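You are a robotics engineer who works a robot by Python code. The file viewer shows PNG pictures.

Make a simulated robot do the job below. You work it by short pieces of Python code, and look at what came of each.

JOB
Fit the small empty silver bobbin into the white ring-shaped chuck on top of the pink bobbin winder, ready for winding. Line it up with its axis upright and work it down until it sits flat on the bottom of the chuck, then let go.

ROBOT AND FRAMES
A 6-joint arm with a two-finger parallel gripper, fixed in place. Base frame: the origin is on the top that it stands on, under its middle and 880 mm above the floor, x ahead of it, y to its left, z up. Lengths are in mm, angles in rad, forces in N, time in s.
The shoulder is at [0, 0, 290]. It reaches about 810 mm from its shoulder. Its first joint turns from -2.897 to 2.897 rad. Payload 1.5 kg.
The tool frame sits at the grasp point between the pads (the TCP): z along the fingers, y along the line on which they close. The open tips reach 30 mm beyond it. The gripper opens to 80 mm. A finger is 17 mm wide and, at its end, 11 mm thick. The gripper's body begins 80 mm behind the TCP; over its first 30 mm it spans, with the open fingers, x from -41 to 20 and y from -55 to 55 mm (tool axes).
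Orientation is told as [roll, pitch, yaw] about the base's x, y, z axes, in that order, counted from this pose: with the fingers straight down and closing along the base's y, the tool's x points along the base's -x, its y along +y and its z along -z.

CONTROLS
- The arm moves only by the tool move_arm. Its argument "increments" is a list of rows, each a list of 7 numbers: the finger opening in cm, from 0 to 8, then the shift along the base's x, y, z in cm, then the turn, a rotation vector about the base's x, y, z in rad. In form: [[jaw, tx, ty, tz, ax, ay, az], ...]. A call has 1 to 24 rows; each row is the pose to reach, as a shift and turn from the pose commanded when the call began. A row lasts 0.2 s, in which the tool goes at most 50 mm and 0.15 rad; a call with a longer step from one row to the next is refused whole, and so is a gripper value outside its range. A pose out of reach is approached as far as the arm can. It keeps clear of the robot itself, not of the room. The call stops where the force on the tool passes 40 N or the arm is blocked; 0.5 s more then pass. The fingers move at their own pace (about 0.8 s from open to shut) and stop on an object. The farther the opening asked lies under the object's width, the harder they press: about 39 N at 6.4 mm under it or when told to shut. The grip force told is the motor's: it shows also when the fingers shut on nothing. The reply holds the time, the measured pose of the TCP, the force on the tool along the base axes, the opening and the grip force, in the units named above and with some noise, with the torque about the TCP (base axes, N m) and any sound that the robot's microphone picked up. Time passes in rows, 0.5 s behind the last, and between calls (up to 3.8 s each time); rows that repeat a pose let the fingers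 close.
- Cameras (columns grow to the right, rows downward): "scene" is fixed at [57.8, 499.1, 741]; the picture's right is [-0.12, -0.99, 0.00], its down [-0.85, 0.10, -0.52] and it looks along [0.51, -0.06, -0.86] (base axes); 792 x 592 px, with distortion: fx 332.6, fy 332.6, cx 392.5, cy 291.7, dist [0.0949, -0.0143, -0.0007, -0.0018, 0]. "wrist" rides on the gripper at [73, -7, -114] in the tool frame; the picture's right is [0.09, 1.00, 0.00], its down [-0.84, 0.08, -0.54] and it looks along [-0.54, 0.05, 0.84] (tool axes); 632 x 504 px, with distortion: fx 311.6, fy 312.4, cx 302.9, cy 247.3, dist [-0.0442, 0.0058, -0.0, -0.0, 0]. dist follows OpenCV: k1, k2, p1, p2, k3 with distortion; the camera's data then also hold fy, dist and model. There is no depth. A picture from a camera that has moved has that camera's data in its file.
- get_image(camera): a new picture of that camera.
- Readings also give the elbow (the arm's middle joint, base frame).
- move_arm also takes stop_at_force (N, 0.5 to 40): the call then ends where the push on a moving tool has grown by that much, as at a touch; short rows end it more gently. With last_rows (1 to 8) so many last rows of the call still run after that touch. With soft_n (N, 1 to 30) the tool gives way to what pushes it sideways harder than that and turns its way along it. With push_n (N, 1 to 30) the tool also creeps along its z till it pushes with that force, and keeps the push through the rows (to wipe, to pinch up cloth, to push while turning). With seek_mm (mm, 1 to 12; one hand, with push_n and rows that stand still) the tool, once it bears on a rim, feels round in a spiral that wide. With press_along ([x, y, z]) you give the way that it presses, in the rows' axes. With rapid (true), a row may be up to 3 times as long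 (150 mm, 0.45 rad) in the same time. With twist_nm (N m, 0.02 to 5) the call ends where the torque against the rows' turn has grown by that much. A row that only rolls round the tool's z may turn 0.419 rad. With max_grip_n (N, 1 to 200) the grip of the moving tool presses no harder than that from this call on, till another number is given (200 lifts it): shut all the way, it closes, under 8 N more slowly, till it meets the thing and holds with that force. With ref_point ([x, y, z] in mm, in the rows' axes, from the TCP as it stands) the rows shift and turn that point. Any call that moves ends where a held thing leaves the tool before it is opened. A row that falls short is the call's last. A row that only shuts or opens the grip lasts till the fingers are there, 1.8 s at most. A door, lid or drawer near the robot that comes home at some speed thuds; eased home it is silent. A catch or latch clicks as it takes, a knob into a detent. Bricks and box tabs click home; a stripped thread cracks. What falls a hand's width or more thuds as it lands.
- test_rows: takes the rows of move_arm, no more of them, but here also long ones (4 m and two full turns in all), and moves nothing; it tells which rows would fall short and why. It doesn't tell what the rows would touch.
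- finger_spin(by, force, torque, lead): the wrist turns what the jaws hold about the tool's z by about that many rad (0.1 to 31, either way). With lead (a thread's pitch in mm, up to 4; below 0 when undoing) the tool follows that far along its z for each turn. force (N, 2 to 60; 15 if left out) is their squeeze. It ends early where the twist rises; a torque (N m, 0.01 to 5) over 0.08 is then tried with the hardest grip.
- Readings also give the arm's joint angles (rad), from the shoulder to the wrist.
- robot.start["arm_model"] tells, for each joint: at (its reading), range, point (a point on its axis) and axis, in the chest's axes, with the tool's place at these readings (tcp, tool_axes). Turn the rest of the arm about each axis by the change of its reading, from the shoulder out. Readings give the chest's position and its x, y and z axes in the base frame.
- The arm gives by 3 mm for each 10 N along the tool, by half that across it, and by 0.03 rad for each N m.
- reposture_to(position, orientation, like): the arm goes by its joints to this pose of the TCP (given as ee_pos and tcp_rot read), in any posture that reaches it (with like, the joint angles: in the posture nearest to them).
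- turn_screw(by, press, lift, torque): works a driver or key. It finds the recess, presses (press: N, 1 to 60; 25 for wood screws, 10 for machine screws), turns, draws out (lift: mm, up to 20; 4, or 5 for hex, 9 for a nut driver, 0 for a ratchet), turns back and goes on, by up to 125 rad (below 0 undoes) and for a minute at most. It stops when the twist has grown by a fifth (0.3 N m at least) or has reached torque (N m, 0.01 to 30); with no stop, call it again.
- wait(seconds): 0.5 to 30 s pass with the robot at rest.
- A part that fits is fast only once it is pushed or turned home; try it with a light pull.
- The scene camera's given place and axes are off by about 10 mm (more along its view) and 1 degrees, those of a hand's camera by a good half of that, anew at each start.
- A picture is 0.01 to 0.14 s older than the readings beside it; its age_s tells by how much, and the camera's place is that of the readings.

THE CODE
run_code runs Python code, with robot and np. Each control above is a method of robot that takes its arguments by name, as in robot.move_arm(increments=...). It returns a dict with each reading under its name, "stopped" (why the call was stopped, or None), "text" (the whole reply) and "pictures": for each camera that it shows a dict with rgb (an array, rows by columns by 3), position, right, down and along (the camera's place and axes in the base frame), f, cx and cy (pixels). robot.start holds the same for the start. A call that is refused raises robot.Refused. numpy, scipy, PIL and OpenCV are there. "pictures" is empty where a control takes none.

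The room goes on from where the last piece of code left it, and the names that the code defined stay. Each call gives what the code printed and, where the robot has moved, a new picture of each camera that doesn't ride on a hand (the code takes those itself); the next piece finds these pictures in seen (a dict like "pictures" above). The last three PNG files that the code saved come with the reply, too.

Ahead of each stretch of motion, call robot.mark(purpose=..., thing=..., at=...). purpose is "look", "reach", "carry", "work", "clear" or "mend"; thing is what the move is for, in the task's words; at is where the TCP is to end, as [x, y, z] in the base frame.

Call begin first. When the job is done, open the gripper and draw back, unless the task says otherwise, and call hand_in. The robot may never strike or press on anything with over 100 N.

Request:
begin()

```text
The code runs in /workdir/runs/start0.
t: 0.0
ee_pos: [391.3, 149.4, 296.8]
tcp_rot: [0.001, -0.003, 0.0]
wrist_force: [-0.8, -0.5, -1.0]
wrist_torque: [0.01, -0.01, 0.0]
gripper_width: 80.1
gripper_force: 0.0
joint angles: [-0.363, 0.38, 0.0, 1.422, -0.471, 1.595, -0.112]
elbow: [131.0, 49.2, 556.2]
chest position: [0.1, -0.2, 290.6]
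chest axes: [[1.0, 0.0004, 0.0], [-0.0004, 1.0, 0.0], [0.0, 0.0, 1.0]]
at 0 s; pictures: scene
```

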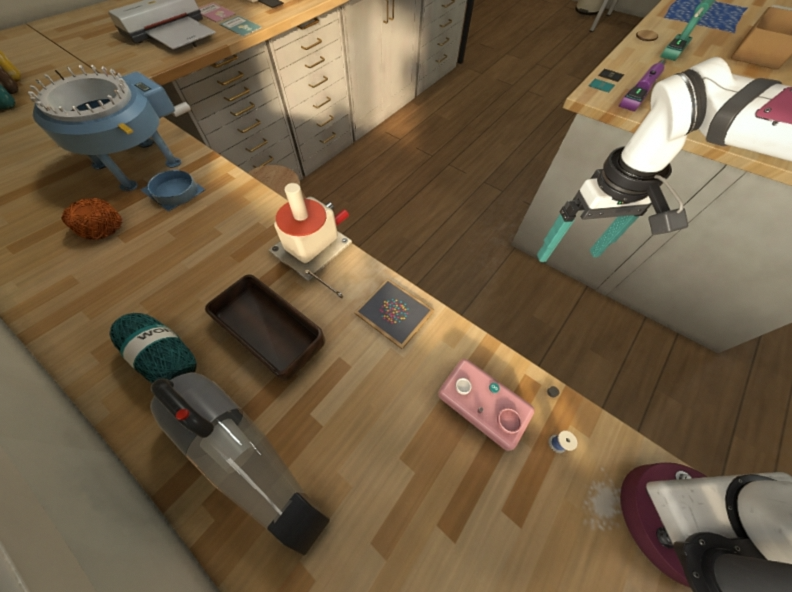

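```python
from PIL import Image
import cv2, json
print(robot.start.keys())
print(robot.start['text'] if 'text' in robot.start else '')
print(robot.start['arm_model'])
s=robot.get_image(camera='scene'); w=robot.get_image(camera='wrist')
print(s.keys(), s['text'])
S=s['pictures']['scene']; W=w['pictures']['wrist']
for P in (S,W):
    print({k:v for k,v in P.items() if k!='rgb'})
Image.fromarray(S['rgb']).crop((420,340,620,480)).resize((1200,840),Image.BICUBIC).save('s.png')
Image.fromarray(W['rgb']).resize((1264,1008),Image.BICUBIC).save('w.png')
```

```text
dict_keys(['stopped', 'text', 't', 'ee_pos', 'tcp_rot', 'wrist_force', 'wrist_torque', 'gripper_width', 'gripper_force', 'joint angles', 'elbow', 'chest position', 'chest axes', 'pictures', 'arm_model'])
t: 0.0
ee_pos: [391.3, 149.4, 296.8]
tcp_rot: [0.001, -0.003, 0.0]
wrist_force: [-0.8, -0.5, -1.0]
wrist_torque: [0.01, -0.01, 0.0]
gripper_width: 80.1
gripper_force: 0.0
joint angles: [-0.363, 0.38, 0.0, 1.422, -0.471, 1.595, -0.112]
elbow: [131.0, 49.2, 556.2]
chest position: [0.1, -0.2, 290.6]
chest axes: [[1.0, 0.0004, 0.0], [-0.0004, 1.0, 0.0], [0.0, 0.0, 1.0]]
{'at': [-0.3632, 0.38048, 0.0, 1.42262, -0.47194, 1.59488, -0.11083], 'range': [[-2.86234, 2.86234], [-1.46608, 2.05949], [0.0, 0.0], [0.03491, 2.56563], [-2.86234, 2.86234], [-2.86234, 2.86234], [-3.00197, 3.00197]], 'point': [[0.0, 0.0, -100.0], [0.0, 0.0, 0.0], [31.2, 11.9, 83.6], [130.2, 49.5, 267.4], [218.1, 82.9, 276.0], [391.3, 148.8, 232.2], [391.4, 148.9, 162.2]], 'axis': [[0.0, 0.0, -1.0], [-0.3553, 0.9347, 0.0], [0.0, 0.0, 0.0], [-0.3553, 0.9347, 0.0], [0.9097, 0.3458, -0.2301], [0.0963, 0.8617, -0.4981], [0.0014, 0.0022, -1.0]], 'slides': [False, False, False, False, False, False, False], 'tcp': [391.6, 149.3, 7.2], 'tool_axes': [[-1.0, -0.0003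, -0.0014], [-0.0003, 1.0, 0.0022], [0.0014, 0.0022, -1.0]]}
dict_keys(['stopped', 'text', 'taken', 'pictures']) taken
{'position': array([ 57.8, 499.1, 741. ]), 'right': array([-0.1201, -0.9928,  0.    ]), 'down': array([-0.849 ,  0.1027, -0.5183]), 'along': array([ 0.5145, -0.0623, -0.8552]), 'f': 332.6, 'cx': 392.5, 'cy': 291.7, 'fy': 332.6, 'dist': array([ 0.0949, -0.0143, -0.0007, -0.0018,  0.    ]), 'model': 'radial', 'age_s': 0.046}
{'position': array([318.1, 143.8, 411.3]), 'right': array([-0.092 ,  0.9958,  0.0014]), 'down': array([0.8357, 0.0765, 0.5437]), 'along': array([ 0.5413,  0.0511, -0.8392]), 'f': 311.6, 'cx': 302.9, 'cy': 247.3, 'fy': 312.4, 'dist': array([-0.0442,  0.0058, -0.    , -0.    ,  0.    ]), 'model': 'radial', 'age_s': 0.046}
at 0 s; pictures: s.png, w.png
```

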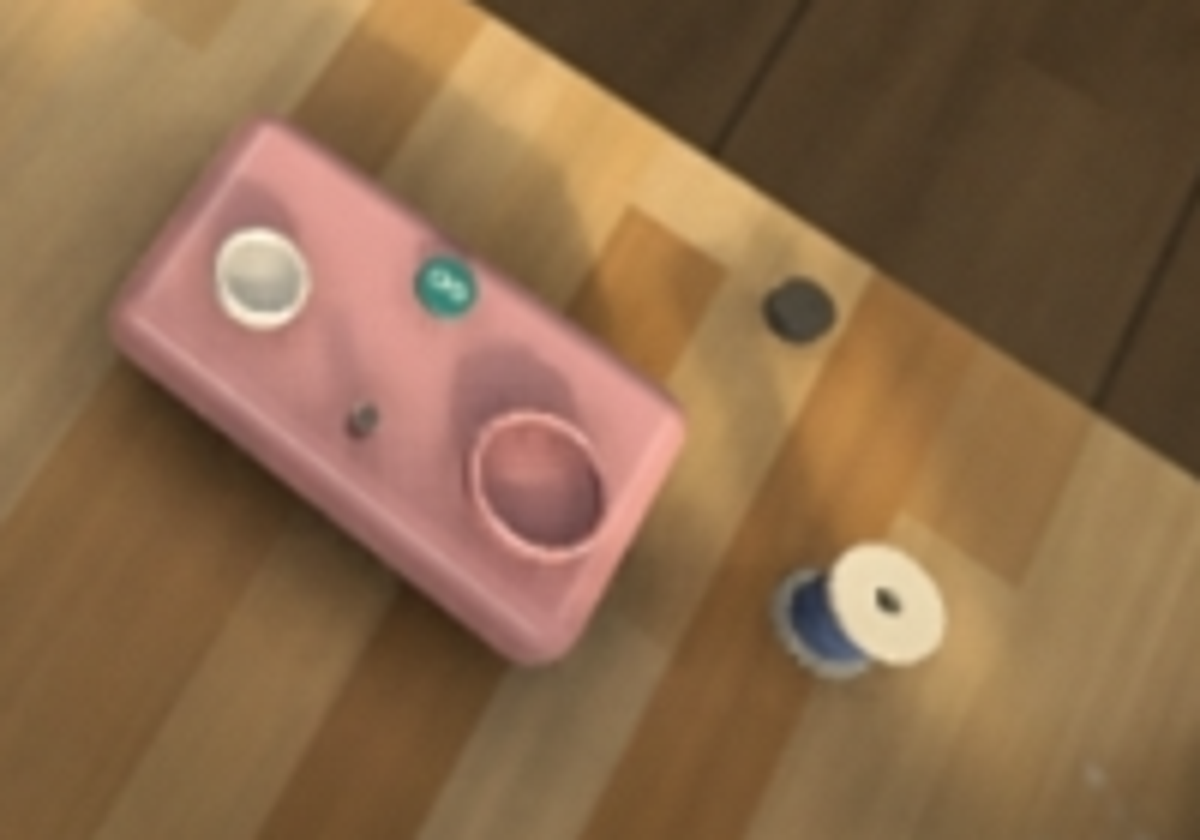

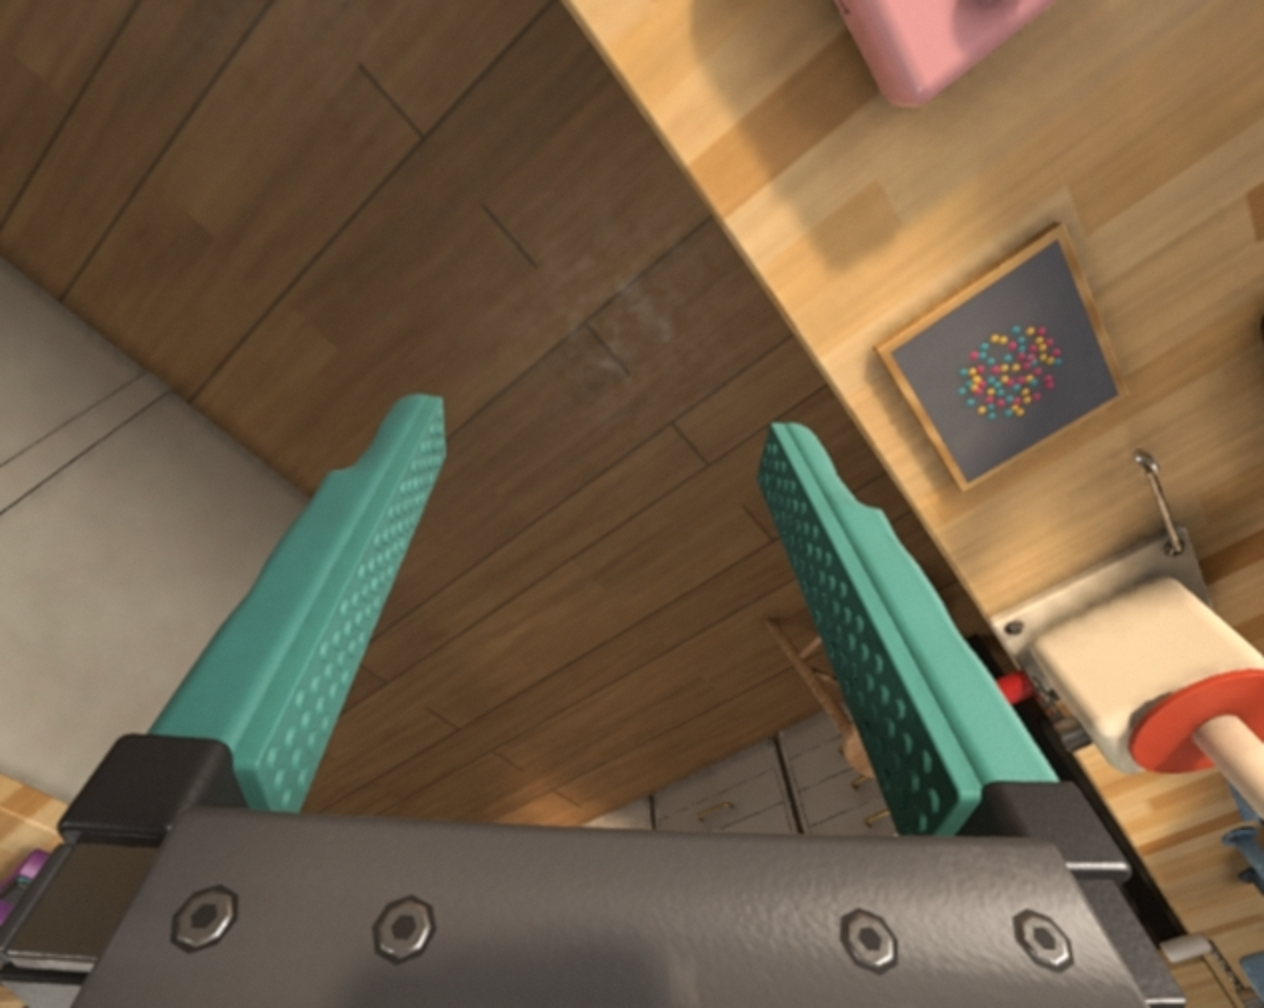

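```python
def Km(P): return np.array([[P['f'],0,P['cx']],[0,P['fy'],P['cy']],[0,0,1.]])
def Rm(P): return np.array([P['right'],P['down'],P['along']])
def ray(P,u,v):
    n=cv2.undistortPointsIter(np.array([[[u,v]]],float),Km(P),np.array(P['dist']),None,None,(3,100,1e-9))[0,0]
    d=Rm(P).T@np.array([n[0],n[1],1.]); return d/np.linalg.norm(d)
def hit(P,u,v,z):
    d=ray(P,u,v); o=np.array(P['position']); return o+d*(z-o[2])/d[2]
def proj(P,X):
    X=np.atleast_2d(np.array(X,float)); c=(X-P['position'])@Rm(P).T
    return cv2.projectPoints(c,np.zeros(3),np.zeros(3),Km(P),np.array(P['dist']))[0][:,0]
def c2(x,y): return 420+(x+.5)/6-.5, 340+(y+.5)/6-.5
for n,(x,y),z in [('bob',(800,310),6),('bobL',(765,310),6),('bobR',(836,310),6),('chuck',(262,277),45),('chL',(215,277),45),('chR',(310,277),45),('spool',(828,622),0),('spooltop',(887,603),45),('cup',(538,485),50),('btn',(446,286),35),('pin',(364,415),50),('c1',(268,118),30),('c2',(688,420),30),('c3',(540,660),15),('c4',(110,325),15),('edge',(470,0),0),('edge',(1199,478),0)]:
    print(n,hit(S,*c2(x,y),z).round(1))
print(hit(W,905/2,100/2,20), hit(W,876/2,348/2,8), hit(W,1061/2,224/2,8),hit(W,1126/2,394/2,8),hit(W,964/2,490/2,8))
for p in [(387,280),(357,313),(403,347),(433,311)]: print(hit(S,*p,8))
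print(hit(W,566/2,0,0),hit(W,970/2,590/2,0))
```

```text
bob [211.2 134.2   6. ]
bobL [212.4 146.3   6. ]
bobR [209.9 121.8   6. ]
chuck [232.8 330.2  45. ]
chL [234.6 346.2  45. ]
chR [231.  313.8  45. ]
spool [114.5 161.4   0. ]
spooltop [114.6 161.9  45. ]
cup [157.4 259.4  50. ]
btn [225.3 265.2  35. ]
pin [184.  308.9  50. ]
c1 [293.  310.6  30. ]
c2 [175.1 196.6  30. ]
c3 [111.6 263.4  15. ]
c4 [229.9 380.4  15. ]
edge [341.4 212.4   0. ]
edge [146.  22.   0.]
[302.85225539 305.63166961  20.        ] [444.31593188 339.43716453   8.        ] [354.90797921 430.00518761   8.        ] [458.55214623 532.98822187   8.        ] [548.56226782 445.98608909   8.        ]
[536.27314638 455.74805955   8.        ]
[448.09568428 540.37298646   8.        ]
[345.85355652 439.45743787   8.        ]
[430.96463582 352.43718033   8.        ]
[275.58357368 119.25446306   0.        ] [ 6.54291702e+02  5.00693010e+02 -5.68434189e-14]
at 0 s; pictures: none, as the robot has not moved
```

```python
from scipy.spatial.transform import Rotation as Rot
def snap(cam='wrist',n=6):
    ps=[robot.get_image(camera=cam)['pictures'][cam] for _ in range(n)]
    P=dict(ps[-1]); P['avg']=np.mean([p['rgb'].astype(float) for p in ps],0)
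    for k in ('position','right','down','along'): P[k]=np.mean([p[k] for p in ps],0)
    P['rgb']=P['avg'].round().astype(np.uint8); return P
def crop(P,box,k,name,g=1.0):
    a=np.clip(255*(P['avg']/255)**g,0,255).astype(np.float32)[box[1]:box[3],box[0]:box[2]]
    a=cv2.resize(a,None,fx=k,fy=k,interpolation=cv2.INTER_CUBIC)
    a=np.clip(a,0,255).astype(np.uint8)
    if name: Image.fromarray(a).save(name)
    return a
W0=snap(); S0=snap('scene')
def rows(d,rv,j0,j1,n):
    out=[]
    for i in range(1,n+1):
        t=i/n; s=t*t*(3-2*t)
        out.append([j1]+list(np.array(d)*s/10)+list(np.array(rv)*s))
    return out
p0=np.array(robot.start['ee_pos'])
tgt=np.array([216,130,115.])
r=rows(tgt-p0,[0,0,0.6],8,4.4,11)
print(robot.test_rows(increments=r)['text'])
```

```text
every row is in reach
at 0 s; pictures: scene
```

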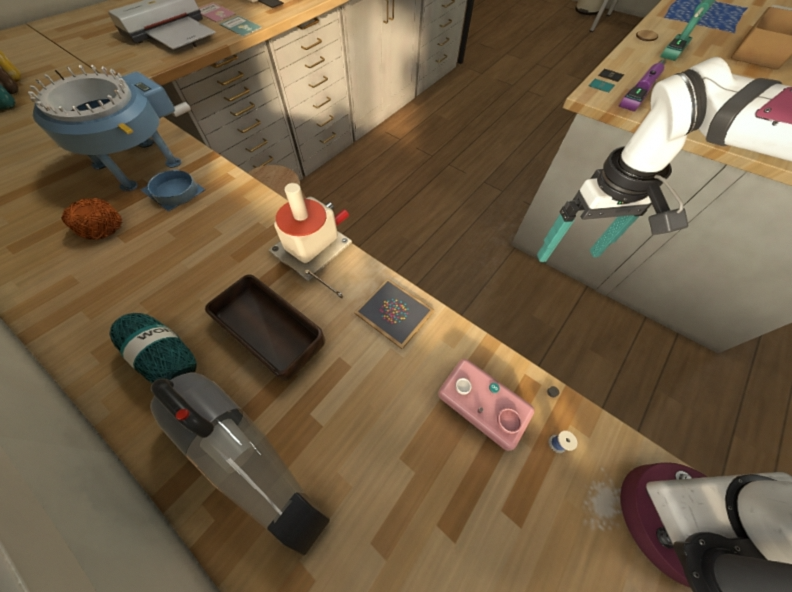

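```python
robot.mark(purpose='reach',thing='silver bobbin',at=list(tgt))
m=robot.move_arm(increments=r); print(m['text'])
cmd=tgt.copy()
W1=snap(); S1=snap('scene'); W1['m']=m; W0['m']=robot.start
crop(W1,(0,0,632,504),2,'w.png')
print({k:v for k,v in W1.items() if k not in('rgb','avg','m')})
```

```text
t: 2.7
ee_pos: [215.2, 130.1, 116.1]
tcp_rot: [0.002, -0.004, 0.598]
wrist_force: [-0.3, 0.0, -0.6]
wrist_torque: [-0.01, -0.02, 0.02]
gripper_width: 43.9
gripper_force: 0.1
joint angles: [-0.541, 0.225, 0.0, 2.442, -0.133, 0.546, -0.202]
elbow: [82.4, 46.7, 576.1]
joints allow a turn about the tool's z of: [3.142, -2.793]
chest position: [0.1, -0.2, 290.6]
chest axes: [[1.0, 0.0, 0.0], [0.0, 1.0, 0.0], [0.0, 0.0, 1.0]]
{'position': array([158.5,  83.1, 230. ]), 'right': array([-0.6372,  0.7707,  0.0037]), 'down': array([0.6476, 0.5327, 0.5448]), 'along': array([ 0.4179,  0.3496, -0.8386]), 'f': 311.6, 'cx': 302.9, 'cy': 247.3, 'fy': 312.4, 'dist': array([-0.0442,  0.0058, -0.    , -0.    ,  0.    ]), 'model': 'radial', 'age_s': 0.049}
at 3 s; pictures: scene, w.png
```

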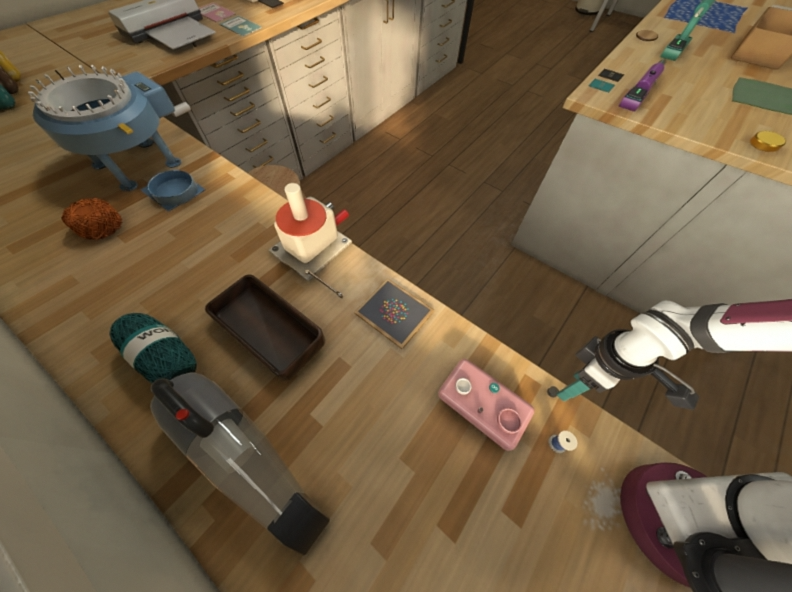

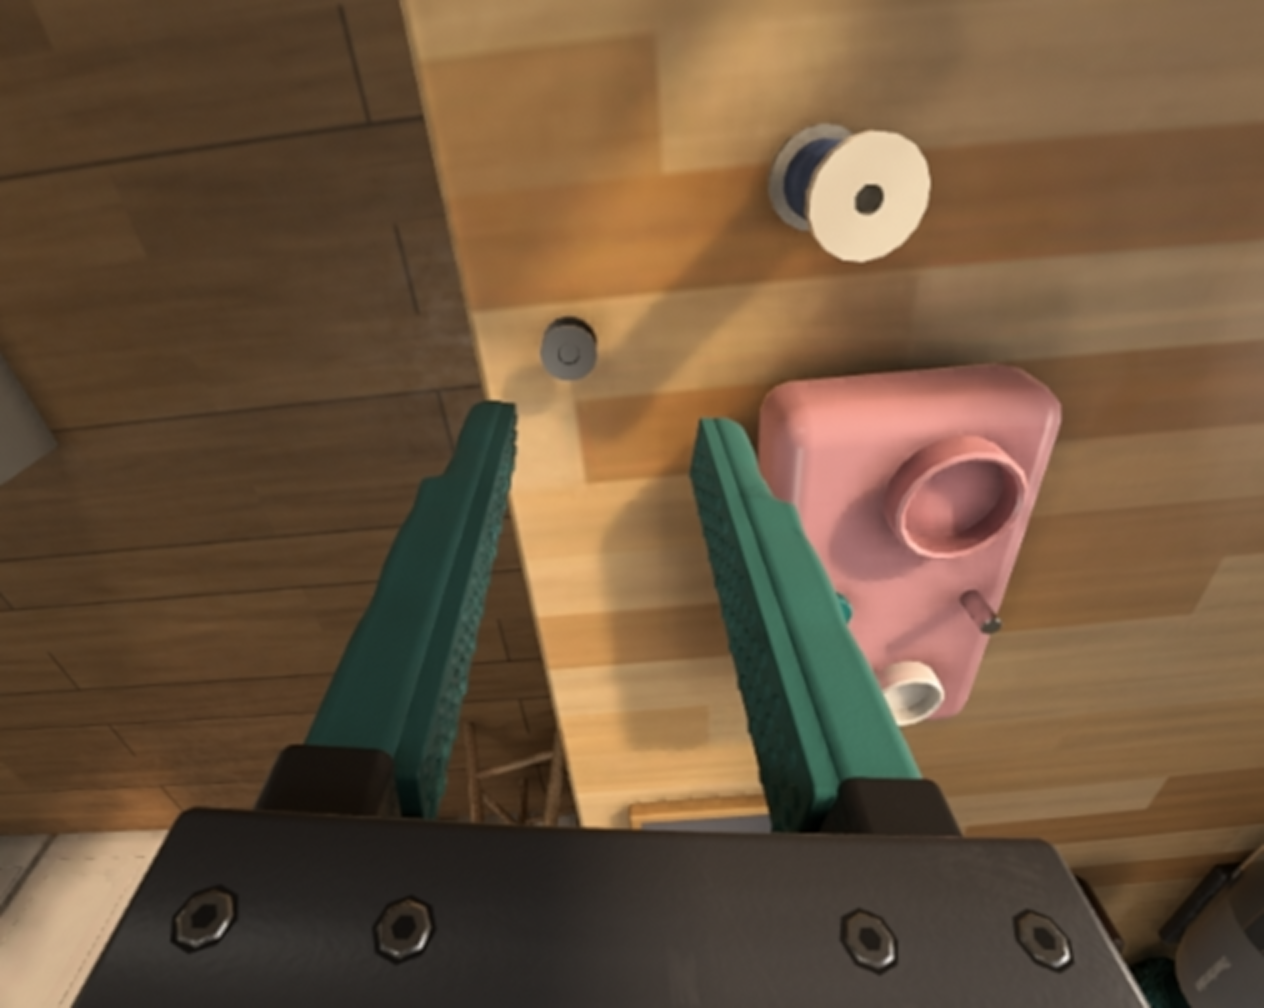

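```python
crop(W1,(220,140,400,270),7,'a.png',0.8)
crop(W1,(420,280,520,380),10,'b.png')
crop(W0,(160,180,450,290),5,'c.png',0.8)
print(hit(W1,284.2,175.5,11), hit(W1,270.5,175.5,11),hit(W1,298,175.5,11))
```

```text
[228.22407532 124.08978179  11.        ] [234.5801692  116.35374815  11.        ] [221.81610464 131.87423937  11.        ]
at 3 s; pictures: a.png, b.png, c.png
```

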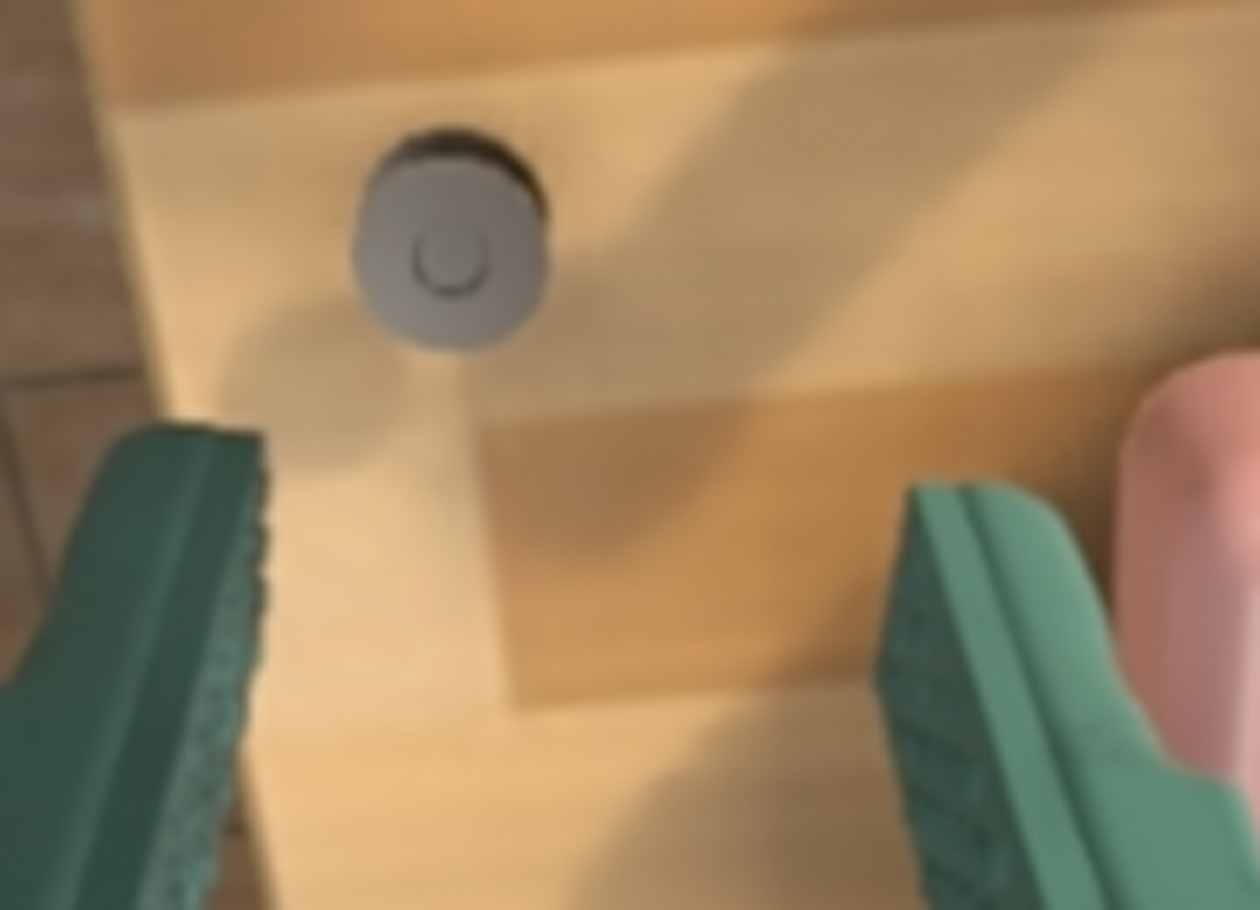

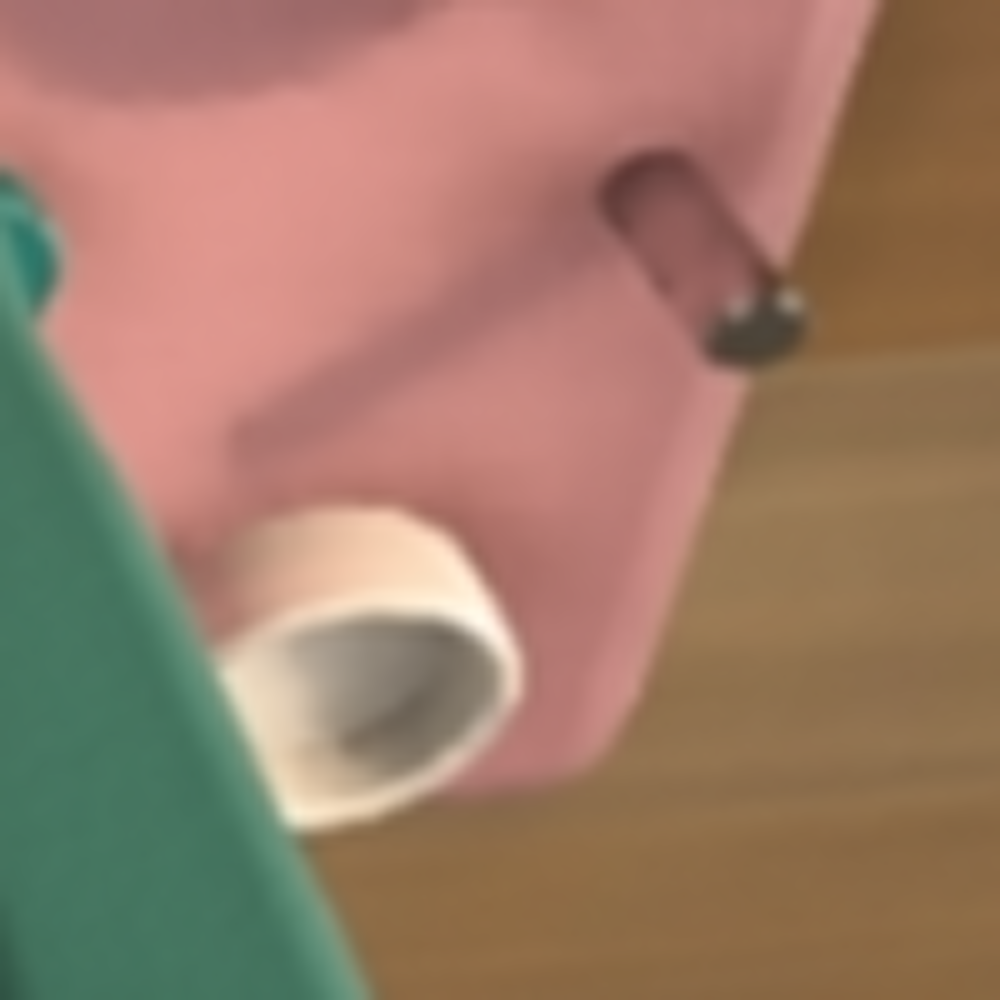

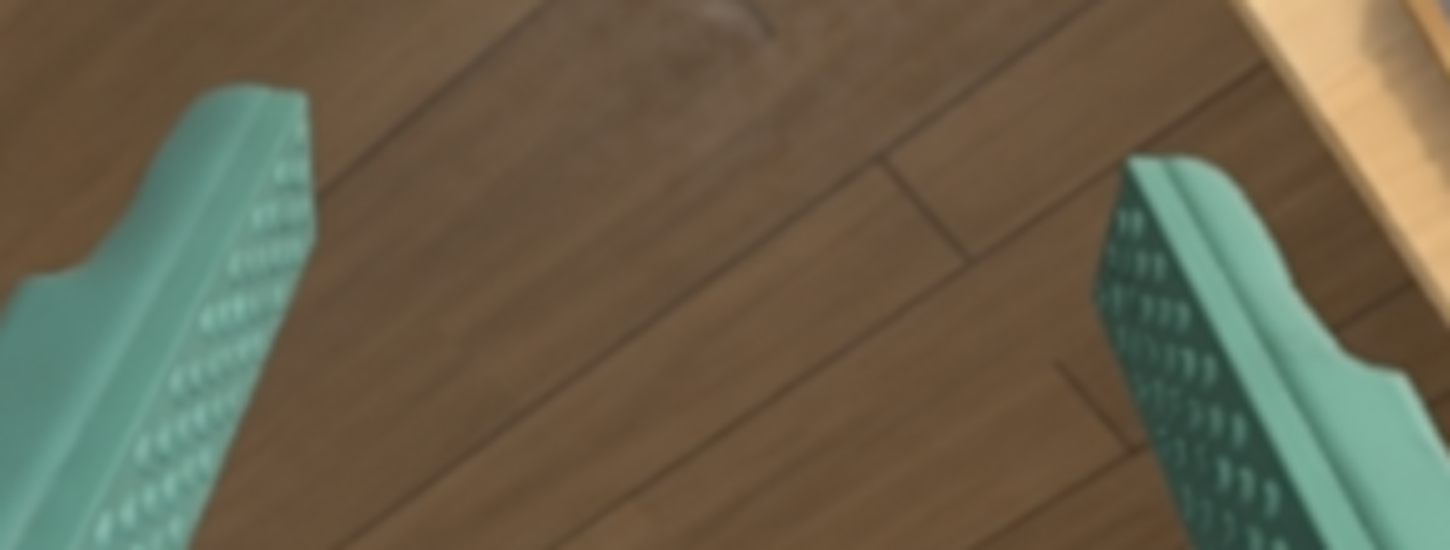

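```python
R0=np.diag([-1.,1,-1])
def toolR(m): return Rot.from_euler('xyz',m['tcp_rot']).as_matrix()@R0
for P in (W0,W1):
    R=toolR(P['m']); p=np.array(P['m']['ee_pos']); w=P['m']['gripper_width']
    print(R.T@(P['position']-p), (Rm(P)@R).round(4))
    for pt in [(8.5,-w/2,30),(-8.5,-w/2,30),(8.5,w/2,30),(-8.5,w/2,30)]:
        print(pt,proj(P,p+R@np.array(pt)).round(1))
def ortho(P,x0,x1,y0,y1,z,res):
    xs=np.arange(x0,x1,res); ys=np.arange(y0,y1,res)
    X,Y=np.meshgrid(xs,ys,indexing='ij')
    pts=np.stack([X.ravel(),Y.ravel(),np.full(X.size,z)],1)
    uv=fproj(P,pts).reshape(X.shape+(2,)).astype(np.float32)
    return cv2.remap(P['avg'].astype(np.float32),uv[...,0],uv[...,1],cv2.INTER_CUBIC)
def fproj(P,X):
    c=(np.atleast_2d(X)-P['position'])@Rm(P).T
    x=c[:,0]/c[:,2]; y=c[:,1]/c[:,2]; k1,k2,p1,p2,k3=P['dist']; r2=x*x+y*y
    g=1+k1*r2+k2*r2*r2
    xd=x*g+2*p1*x*y+p2*(r2+2*x*x); yd=y*g+p1*(r2+2*y*y)+2*p2*x*y
    return np.stack([P['f']*xd+P['cx'],P['fy']*yd+P['cy']],1)
o=[ortho(P,50,560,0,560,0,1.) for P in (S0,W0,W1)]
Image.fromarray(np.clip(np.hstack(o),0,255).astype(np.uint8)).save('o.png')
```

```text
[  72.85617112   -5.48527813 -114.72462706] [[ 9.200e-02  9.958e-01 -7.000e-04]
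 [-8.373e-01  7.700e-02 -5.411e-01]
 [-5.388e-01  5.030e-02  8.409e-01]]
(8.5, -40.05, 30) [[221.8 192.8]]
(-8.5, -40.05, 30) [[223.2 222.9]]
(8.5, 40.05, 30) [[379.9 206.3]]
(-8.5, 40.05, 30) [[372.9 234.9]]
[  72.86484251   -6.69380303 -114.20598814] [[ 0.0927  0.9957 -0.0021]
 [-0.8373  0.0767 -0.5413]
 [-0.5388  0.052   0.8409]]
(8.5, -21.95, 30) [[259.9 196.4]]
(-8.5, -21.95, 30) [[259.3 226.2]]
(8.5, 21.95, 30) [[346.9 203.8]]
(-8.5, 21.95, 30) [[341.5 232.8]]
at 3 s; pictures: o.png
```

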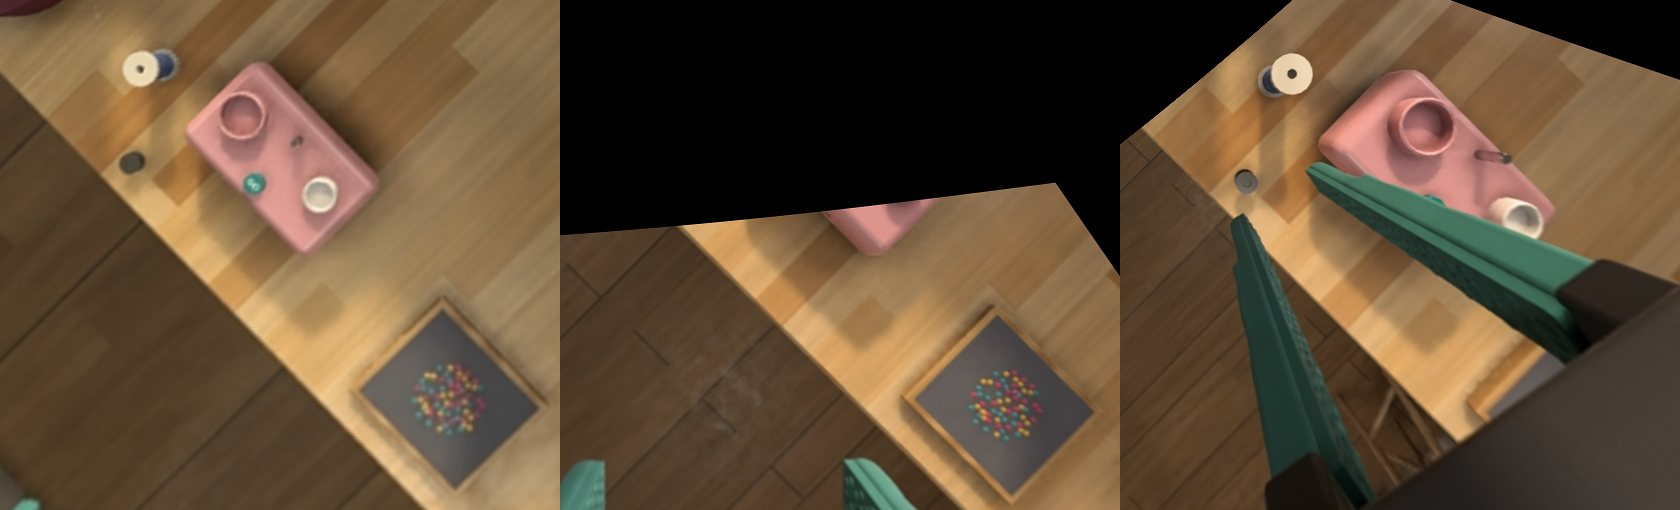

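```python
from scipy.optimize import least_squares
from scipy import ndimage as ndi
def corr(P,x):
    Q=dict(P); R=Rm(P)
    Q['position']=P['position']+R.T@x[:3]
    R2=Rot.from_rotvec(x[3:6]).as_matrix()@R
    Q['right'],Q['down'],Q['along']=R2
    return Q
def tmask(P,img,x0,x1,y0,y1,res):
    hsv=cv2.cvtColor(np.clip(img,0,255).astype(np.uint8),cv2.COLOR_RGB2HSV)
    m=(hsv[...,0]>=11)&(hsv[...,0]<=24)&(hsv[...,1]>75)&(hsv[...,2]>70)
    X,Y=np.meshgrid(np.arange(x0,x1,res),np.arange(y0,y1,res),indexing='ij')
    m&=(Y>X-135)
    m&=~((abs(X-450)+abs(Y-440))<125)
    return ndi.binary_erosion(m,iterations=int(4/res))
def feat(img,m,res):
    g=np.log(np.clip(img,1,255))
    f=np.stack([g[...,1],2*(g[...,0]-g[...,2])],-1)
    mm=m.astype(float)[...,None]
    G=lambda a,s: ndi.gaussian_filter(a,(s/res,s/res,0))
    return ((G(f*mm,1.5)/(G(mm,1.5)+1e-6)-G(f*mm,7)/(G(mm,7)+1e-6))*mm).astype(np.float32)
def match(A,B,box=(40,620,0,700),res=1.,h=16,sr=6,step=12,thr=0.8):
    a=ortho(A,*box,0,res); b=ortho(B,*box,0,res)
    ma=tmask(A,a,*box,res); mb=tmask(B,b,*box,res)
    fa=feat(a,ma,res); fb=feat(b,mb,res); out=[]
    for i in range(h+sr,a.shape[0]-h-sr,step):
        for j in range(h+sr,a.shape[1]-h-sr,step):
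            if ma[i-h:i+h,j-h:j+h].mean()<.97 or mb[i-h:i+h,j-h:j+h].mean()<.97: continue
            t=fa[i-h:i+h,j-h:j+h]
            c=cv2.matchTemplate(fb[i-h-sr:i+h+sr,j-h-sr:j+h+sr],t,cv2.TM_CCOEFF_NORMED)
            k,l=np.unravel_index(c.argmax(),c.shape)
            if c.max()<thr or min(k,l)==0 or max(k,l)==2*sr: continue
            H=-np.array([[c[k+1,l]+c[k-1,l]-2*c[k,l],(c[k+1,l+1]+c[k-1,l-1]-c[k+1,l-1]-c[k-1,l+1])/4],[0,c[k,l+1]+c[k,l-1]-2*c[k,l]]]); H[1,0]=H[0,1]
            ev,V=np.linalg.eigh(H)
            if ev[0]<0.008: continue
            d=np.linalg.solve(H,[(c[k+1,l]-c[k-1,l])/2,(c[k,l+1]-c[k,l-1])/2])+[k-sr,l-sr]
            Xa=np.array([box[0]+i*res,box[2]+j*res,0]); Xb=Xa+[d[0]*res,d[1]*res,0]
            out.append((fproj(A,Xa)[0],fproj(B,Xb)[0],d*res,np.diag(np.sqrt(ev/0.05))@V.T))
    return out
def hits(P,uv,z):
    n=cv2.undistortPointsIter(np.array(uv,float).reshape(-1,1,2),Km(P),np.array(P['dist']),None,None,(3,30,1e-9))[:,0]
    d=np.c_[n,np.ones(len(n))]@Rm(P); o=P['position']; return o+d*((z-o[2])/d[:,2])[:,None]
Wt=dict(W0); Wt['position']=np.array([72.86,-6.6,-114.3]); Wt['right'],Wt['down'],Wt['along']=Rot.from_matrix((Rm(W0)@toolR(W0['m'])+Rm(W1)@toolR(W1['m']))/2).as_matrix()
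fing=[((8.5,-40,30),(220.6,198.0)),((-8.5,-40,30),(222.8,227.6)),((8.5,40,30),(385.2,211.0)),((-8.5,40,30),(378.2,238.6)),((8.5,-22,30),(257.1,201.3)),((8.5,22,30),(349.9,208.6)),((-8.5,22,30),(344.4,236.0))]
views={'S':S0,'W0':W0,'W1':W1}
def cam(k,x): return corr(views[k],x[6:12] if k[0]=='S' else x[:6])
def solve(x,M,wf=1.0):
    def res(x):
        r=[x[:3]/4,x[3:6]/0.008,x[6:9]/10,x[9:12]/0.015,[x[12]/0.7]]
        Q=corr(Wt,x[:6]); F=np.array([f[0] for f in fing],float); F[:,1]+=np.sign(F[:,1])*x[12]
        r.append(((fproj(Q,F)-np.array([f[1] for f in fing]))*wf).ravel())
        for (a,b),mm in M.items():
            if not mm: continue
            d=(hits(cam(a,x),[q[0] for q in mm],0)-hits(cam(b,x),[q[1] for q in mm],0))[:,:2]
            r.append(np.einsum('nij,nj->ni',np.array([q[3] for q in mm]),d).ravel()/1.0)
        return np.concatenate(r)
    s=least_squares(res,x,loss='soft_l1',x_scale=[1,1,1,.003,.003,.003]*2+[1]); return s
x=np.zeros(13)
for sr in (22,8,5):
    M={(a,b):match(cam(a,x),cam(b,x),sr=sr) for a,b in [('S','W0'),('S','W1'),('W0','W1')]}
    print({k:(len(v),np.median([q[2] for q in v],0).round(2) if v else 0,np.std([q[2] for q in v],0).round(2) if v else 0) for k,v in M.items()})
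    s=solve(x,M); x=s.x; print(x.round(4), s.fun[13:27].round(1))
print(np.sqrt(np.diag(np.linalg.inv(s.jac.T@s.jac))).round(4))
print(hit(cam('W1',x),284.0,175.8,11.5),hit(cam('S',x),*c2(803,308),11.5))
```

```text
{('S', 'W0'): (62, array([ 11.32, -12.23]), array([2.41, 1.9 ])), ('S', 'W1'): (144, array([ 11.22, -12.46]), array([3.17, 3.13])), ('W0', 'W1'): (42, array([2.88, 4.45]), array([0.94, 0.48]))}
[-1.52170e+00 -2.55710e+00  2.85840e+00  6.00000e-04 -7.70000e-03
 -5.40000e-03  2.11900e+00  2.96870e+00  1.62122e+01 -1.16000e-02
 -8.20000e-03  2.07000e-02  8.44000e-01] [ 0.1 -0.4 -0.5  0.4  0.  -0.3 -0.4  1.   0.7 -0.9  0.  -0.8 -0.   1.1]
{('S', 'W0'): (97, array([ 0.01, -0.08]), array([0.87, 0.91])), ('S', 'W1'): (166, array([0.03, 0.1 ]), array([0.44, 0.44])), ('W0', 'W1'): (47, array([-0.04,  0.03]), array([0.24, 0.26]))}
[-1.50710e+00 -2.53440e+00  2.75290e+00  4.00000e-04 -7.40000e-03
 -5.70000e-03  1.57280e+00  1.60760e+00  1.65769e+01 -9.90000e-03
 -9.00000e-03  2.06000e-02  8.60800e-01] [ 0.2 -0.4 -0.4  0.5  0.  -0.3 -0.4  1.   0.7 -0.8  0.1 -0.8  0.   1.1]
{('S', 'W0'): (84, array([-0. , -0.1]), array([0.52, 0.61])), ('S', 'W1'): (160, array([-0.02,  0.11]), array([0.4 , 0.43])), ('W0', 'W1'): (44, array([ 0.12, -0.06]), array([0.33, 0.31]))}
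[-1.54840e+00 -2.49140e+00  2.73620e+00  1.00000e-04 -7.70000e-03
 -5.50000e-03  1.66140e+00  2.12530e+00  1.65233e+01 -1.04000e-02
 -8.80000e-03  2.09000e-02  8.65800e-01] [ 0.2 -0.4 -0.4  0.5  0.  -0.2 -0.4  1.   0.7 -0.8  0.1 -0.8  0.   1.1]
[2.6200e-01 2.6740e-01 2.5100e-01 6.0000e-04 1.2000e-03 1.3000e-03
 1.4888e+00 2.5443e+00 6.9920e-01 2.9000e-03 1.7000e-03 1.6000e-03
 2.2230e-01]
[226.39926807 123.30736453  11.5       ] [226.32252311 124.69168094  11.5       ]
at 3 s; pictures: none, as the robot has not moved
```

```python
def circ(c,r,n=90):
    t=np.linspace(0,2*np.pi,n); return np.array(c)+np.stack([r*np.cos(t),r*np.sin(t),0*t],1)
def overlay(P,box,k,curves,name,g=1.0):
    a=crop(P,box,k,None,g).copy()
    cols=[(255,0,0),(0,160,255),(0,200,0),(255,0,255),(255,255,0),(0,0,0)]
    for i,C in enumerate(curves):
        uv=(fproj(P,C)-box[:2]+.5)*k-.5
        for p in uv: cv2.circle(a,tuple((p*16).astype(int).tolist()),16,cols[i%6],-1,cv2.LINE_AA,4)
    if name: Image.fromarray(a).save(name)
    return a
def un(box,k,pts): return (np.array(pts,float)+.5)/k-.5+box[:2]
bw=(420,280,520,380)
inner=un(bw,10,[(400,613),(340,620),(285,645),(250,680),(460,626),(497,660),(500,695),(470,740),(420,778),(360,802),(310,806)])
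outer=un(bw,10,[(523,680),(505,730),(460,775),(400,812),(330,832),(225,660),(290,615),(370,595)])
bs=(450,373,478,401)
crop(S0,bs,30,'a.png',1.5)
Sc=cam('S',x); Wc=cam('W1',x)
so=np.array([c2(*p) for p in [(215,277),(310,279),(260,228),(264,328)]])
def res(q):
    c=q[:2]; z=q[2]
    return np.concatenate([np.linalg.norm(hits(Wc,inner,z)[:,:2]-c,axis=1)-q[3],np.linalg.norm(hits(Wc,outer,z)[:,:2]-c,axis=1)-q[4],np.linalg.norm(hits(Sc,so,z)[:,:2]-c,axis=1)-q[5]])
q=least_squares(res,[240,320,45,11,14,15]); print(q.x.round(2),q.fun.round(1)); q=q.x
overlay(Wc,bw,10,[circ(q[:3],q[3]),circ(q[:3],q[4]),circ(q[:3]-[0,0,8],q[3]),circ(q[:3]-[0,0,13],q[4])],'b.png')
overlay(Wc,(260,150,310,200),20,[circ([226.4,123.3,11.5],10.2),circ([226.4,123.3,0],10.2)],'c.png')
```

```text
[242.19 321.99  55.98  12.38  15.2   16.22] [ 0.3  0.5  0.  -1.   0.1  0.   0.  -0.3 -0.1  0.3  0.1 -1.  -0.8 -0.4
  0.6  1.2 -0.1  0.5  0.1 -0.4 -0.3 -0.4  1.1]
at 3 s; pictures: a.png, b.png, c.png
```

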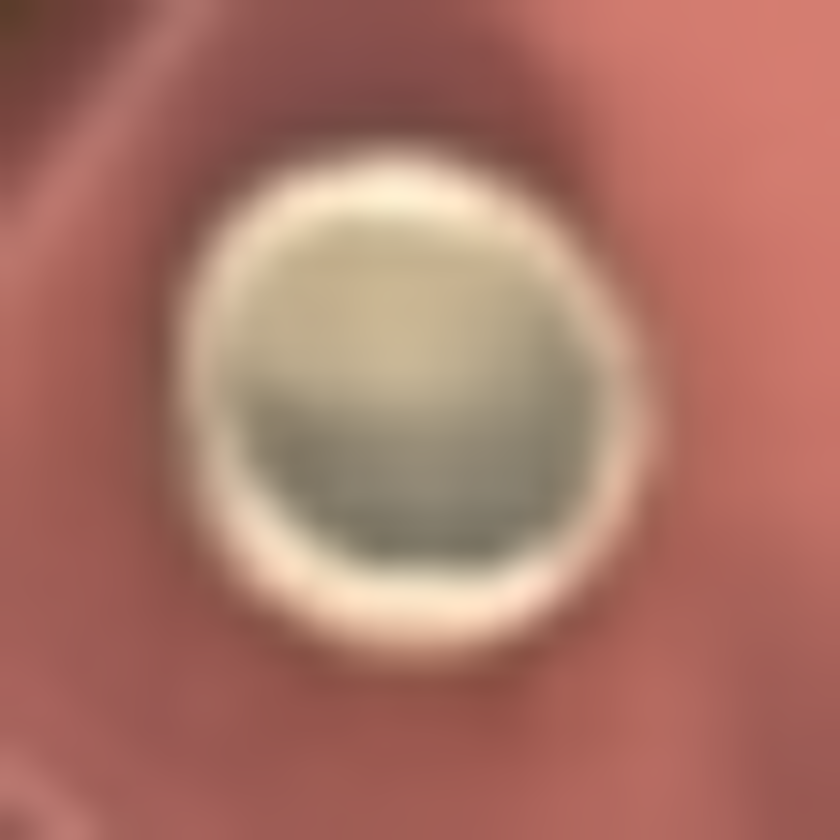

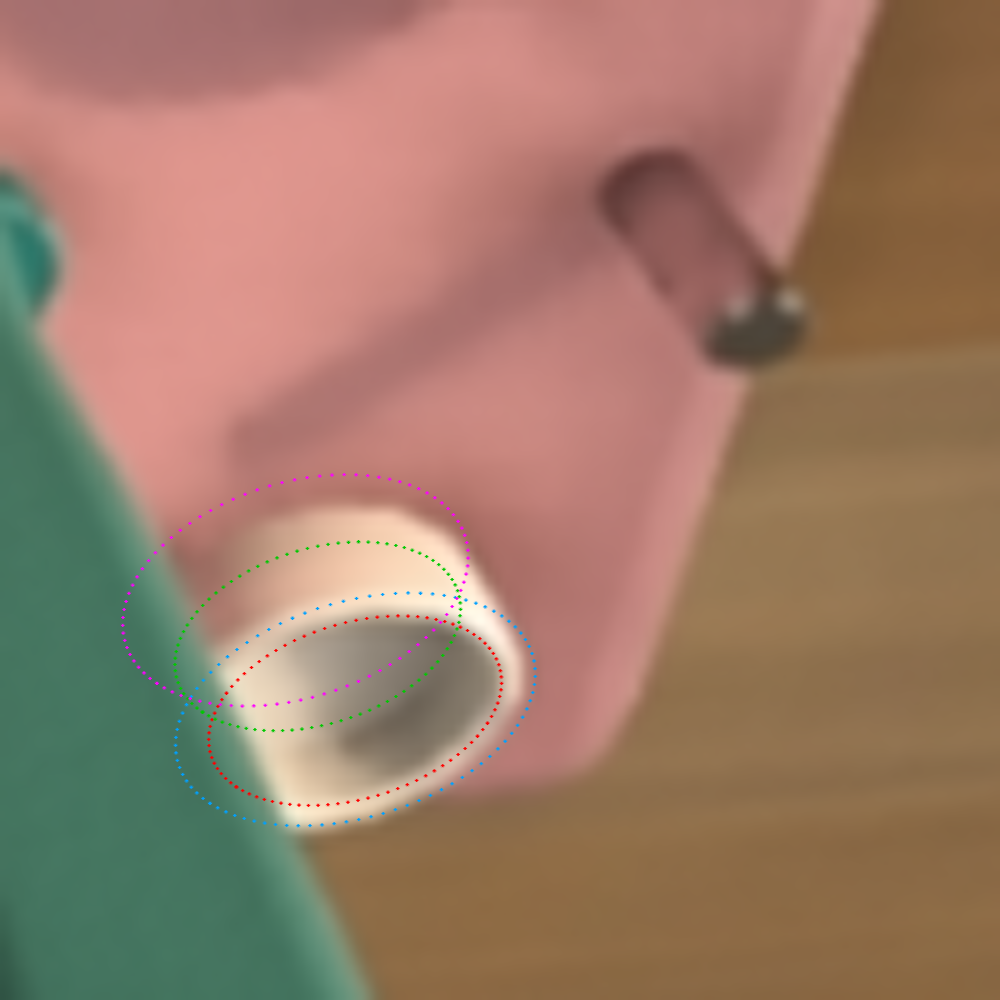

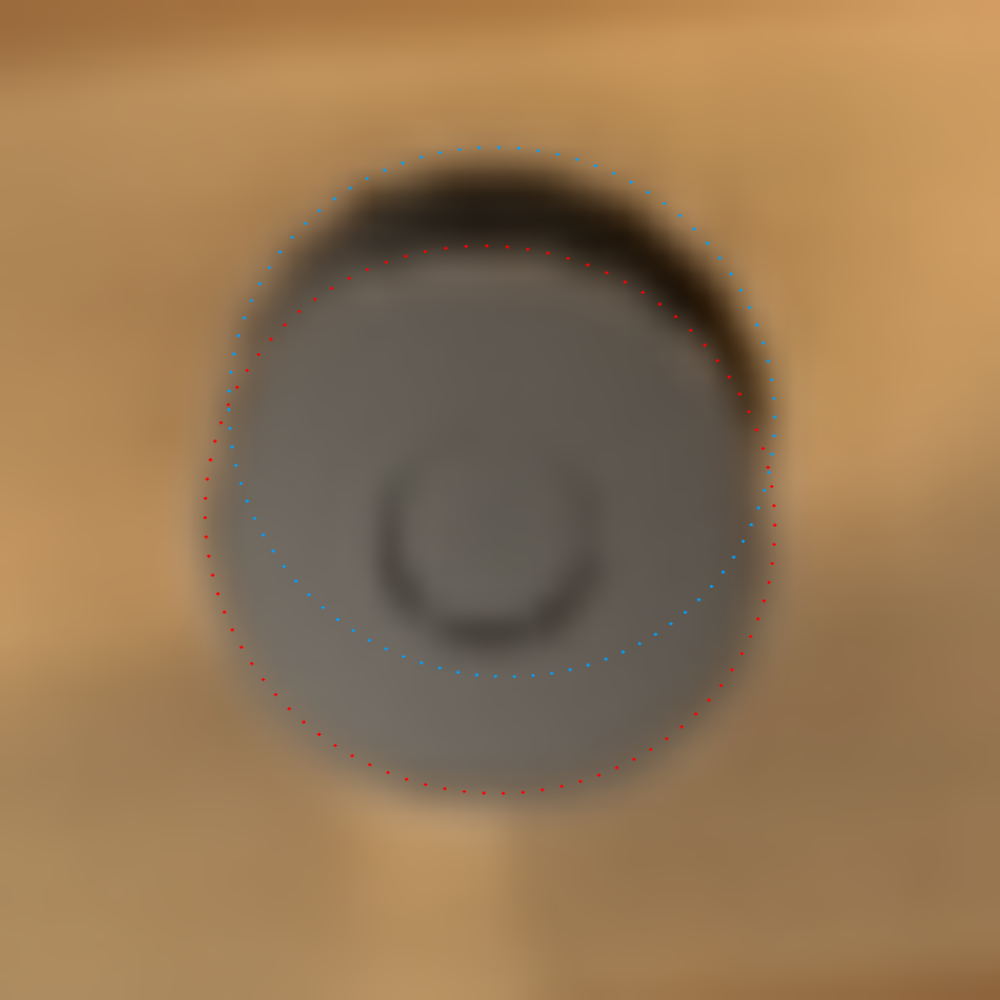

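```python
o=[ortho(P,212,272,292,352,56,0.1) for P in (Sc,Wc)]
Image.fromarray(np.clip(np.hstack(o),0,255).astype(np.uint8)).save('a.png')
o=[ortho(P,100,320,170,400,46,0.33) for P in (Sc,Wc)]
Image.fromarray(np.clip(np.hstack(o),0,255).astype(np.uint8)).save('b.png')
```

```text
at 3 s; pictures: a.png, b.png
```

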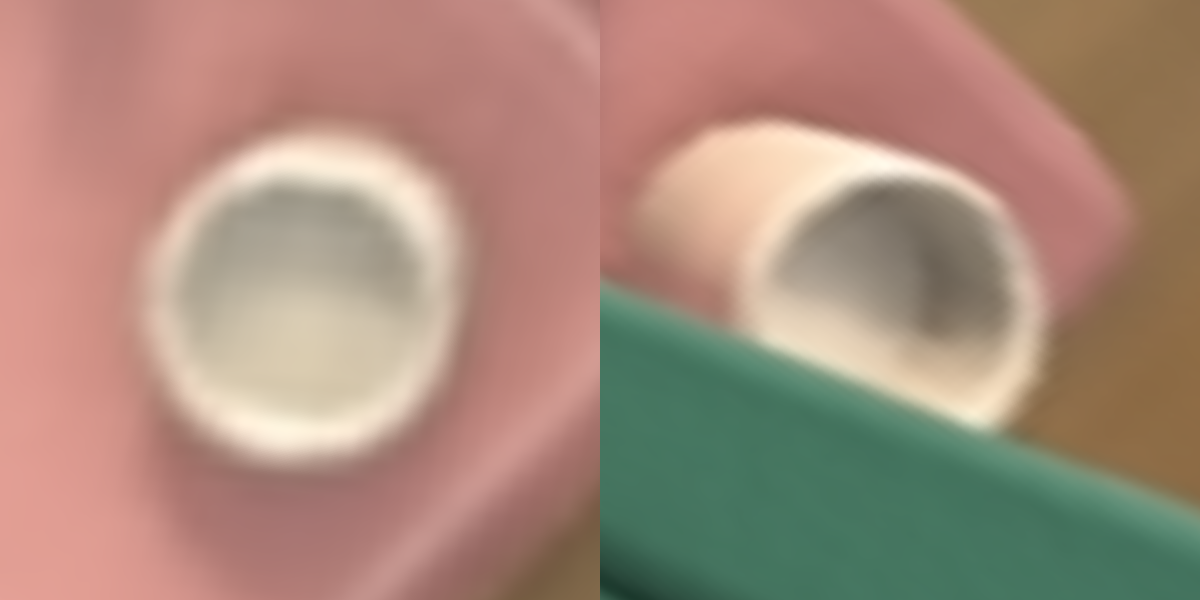

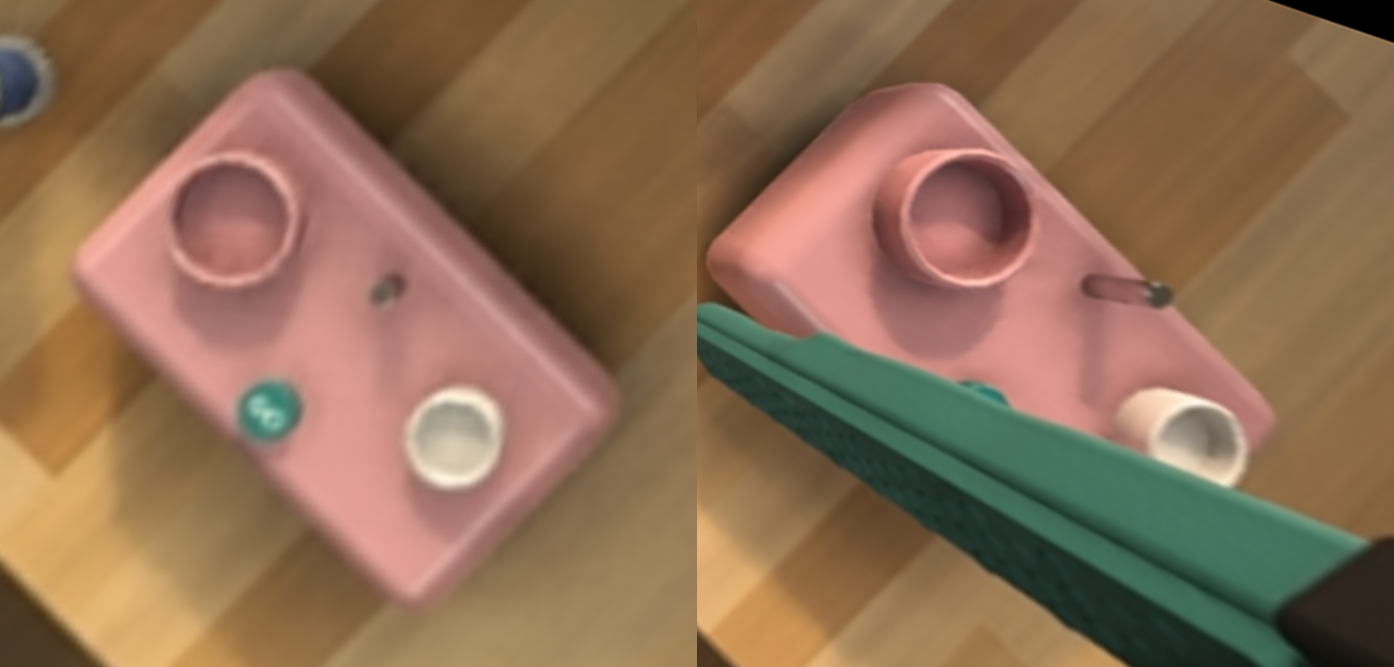

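```python
cur=np.array(m['ee_pos']); tgt=np.array([226.4,123.3,37.5]); d=tgt-cur
ss=lambda t:(lambda u:u*u*(3-2*u))(min(max(t,0),1))
n=8; r=[[3.2,d[0]*ss(i/n*1.5)/10,d[1]*ss(i/n*1.5)/10,d[2]*ss(i/n)/10,0,0,0] for i in range(1,n+1)]
robot.mark(purpose='reach',thing='silver bobbin',at=list(tgt))
m=robot.move_arm(increments=r); print(m['text'])
W2=snap(); W2['m']=m; views['W2']=W2
print(toolR(m).T@(W2['position']-m['ee_pos']))
Wc2=cam('W2',x)
crop(W2,(0,0,632,504),2,'w.png')
overlay(Wc2,(245,170,365,270),10,[circ([226.4,123.3,11.5],10.2),circ([226.4,123.3,0],10.2)],'c.png',0.8)
```

```text
t: 4.7
ee_pos: [227.5, 123.7, 36.5]
tcp_rot: [0.002, -0.002, 0.598]
wrist_force: [0.5, -0.8, -0.3]
wrist_torque: [0.03, -0.03, -0.01]
gripper_width: 31.9
gripper_force: 0.0
joint angles: [-0.496, 0.541, 0.0, 2.426, -0.031, 0.199, -0.171]
elbow: [156.2, 85.7, 533.0]
joints allow a turn about the tool's z of: [3.142, -2.793]
chest position: [0.1, -0.2, 290.6]
chest axes: [[1.0, 0.0, 0.0], [0.0, 1.0, 0.0], [0.0, 0.0, 1.0]]
[  73.7872024   -6.4682918 -112.5609611]
at 5 s; pictures: scene, w.png, c.png
```

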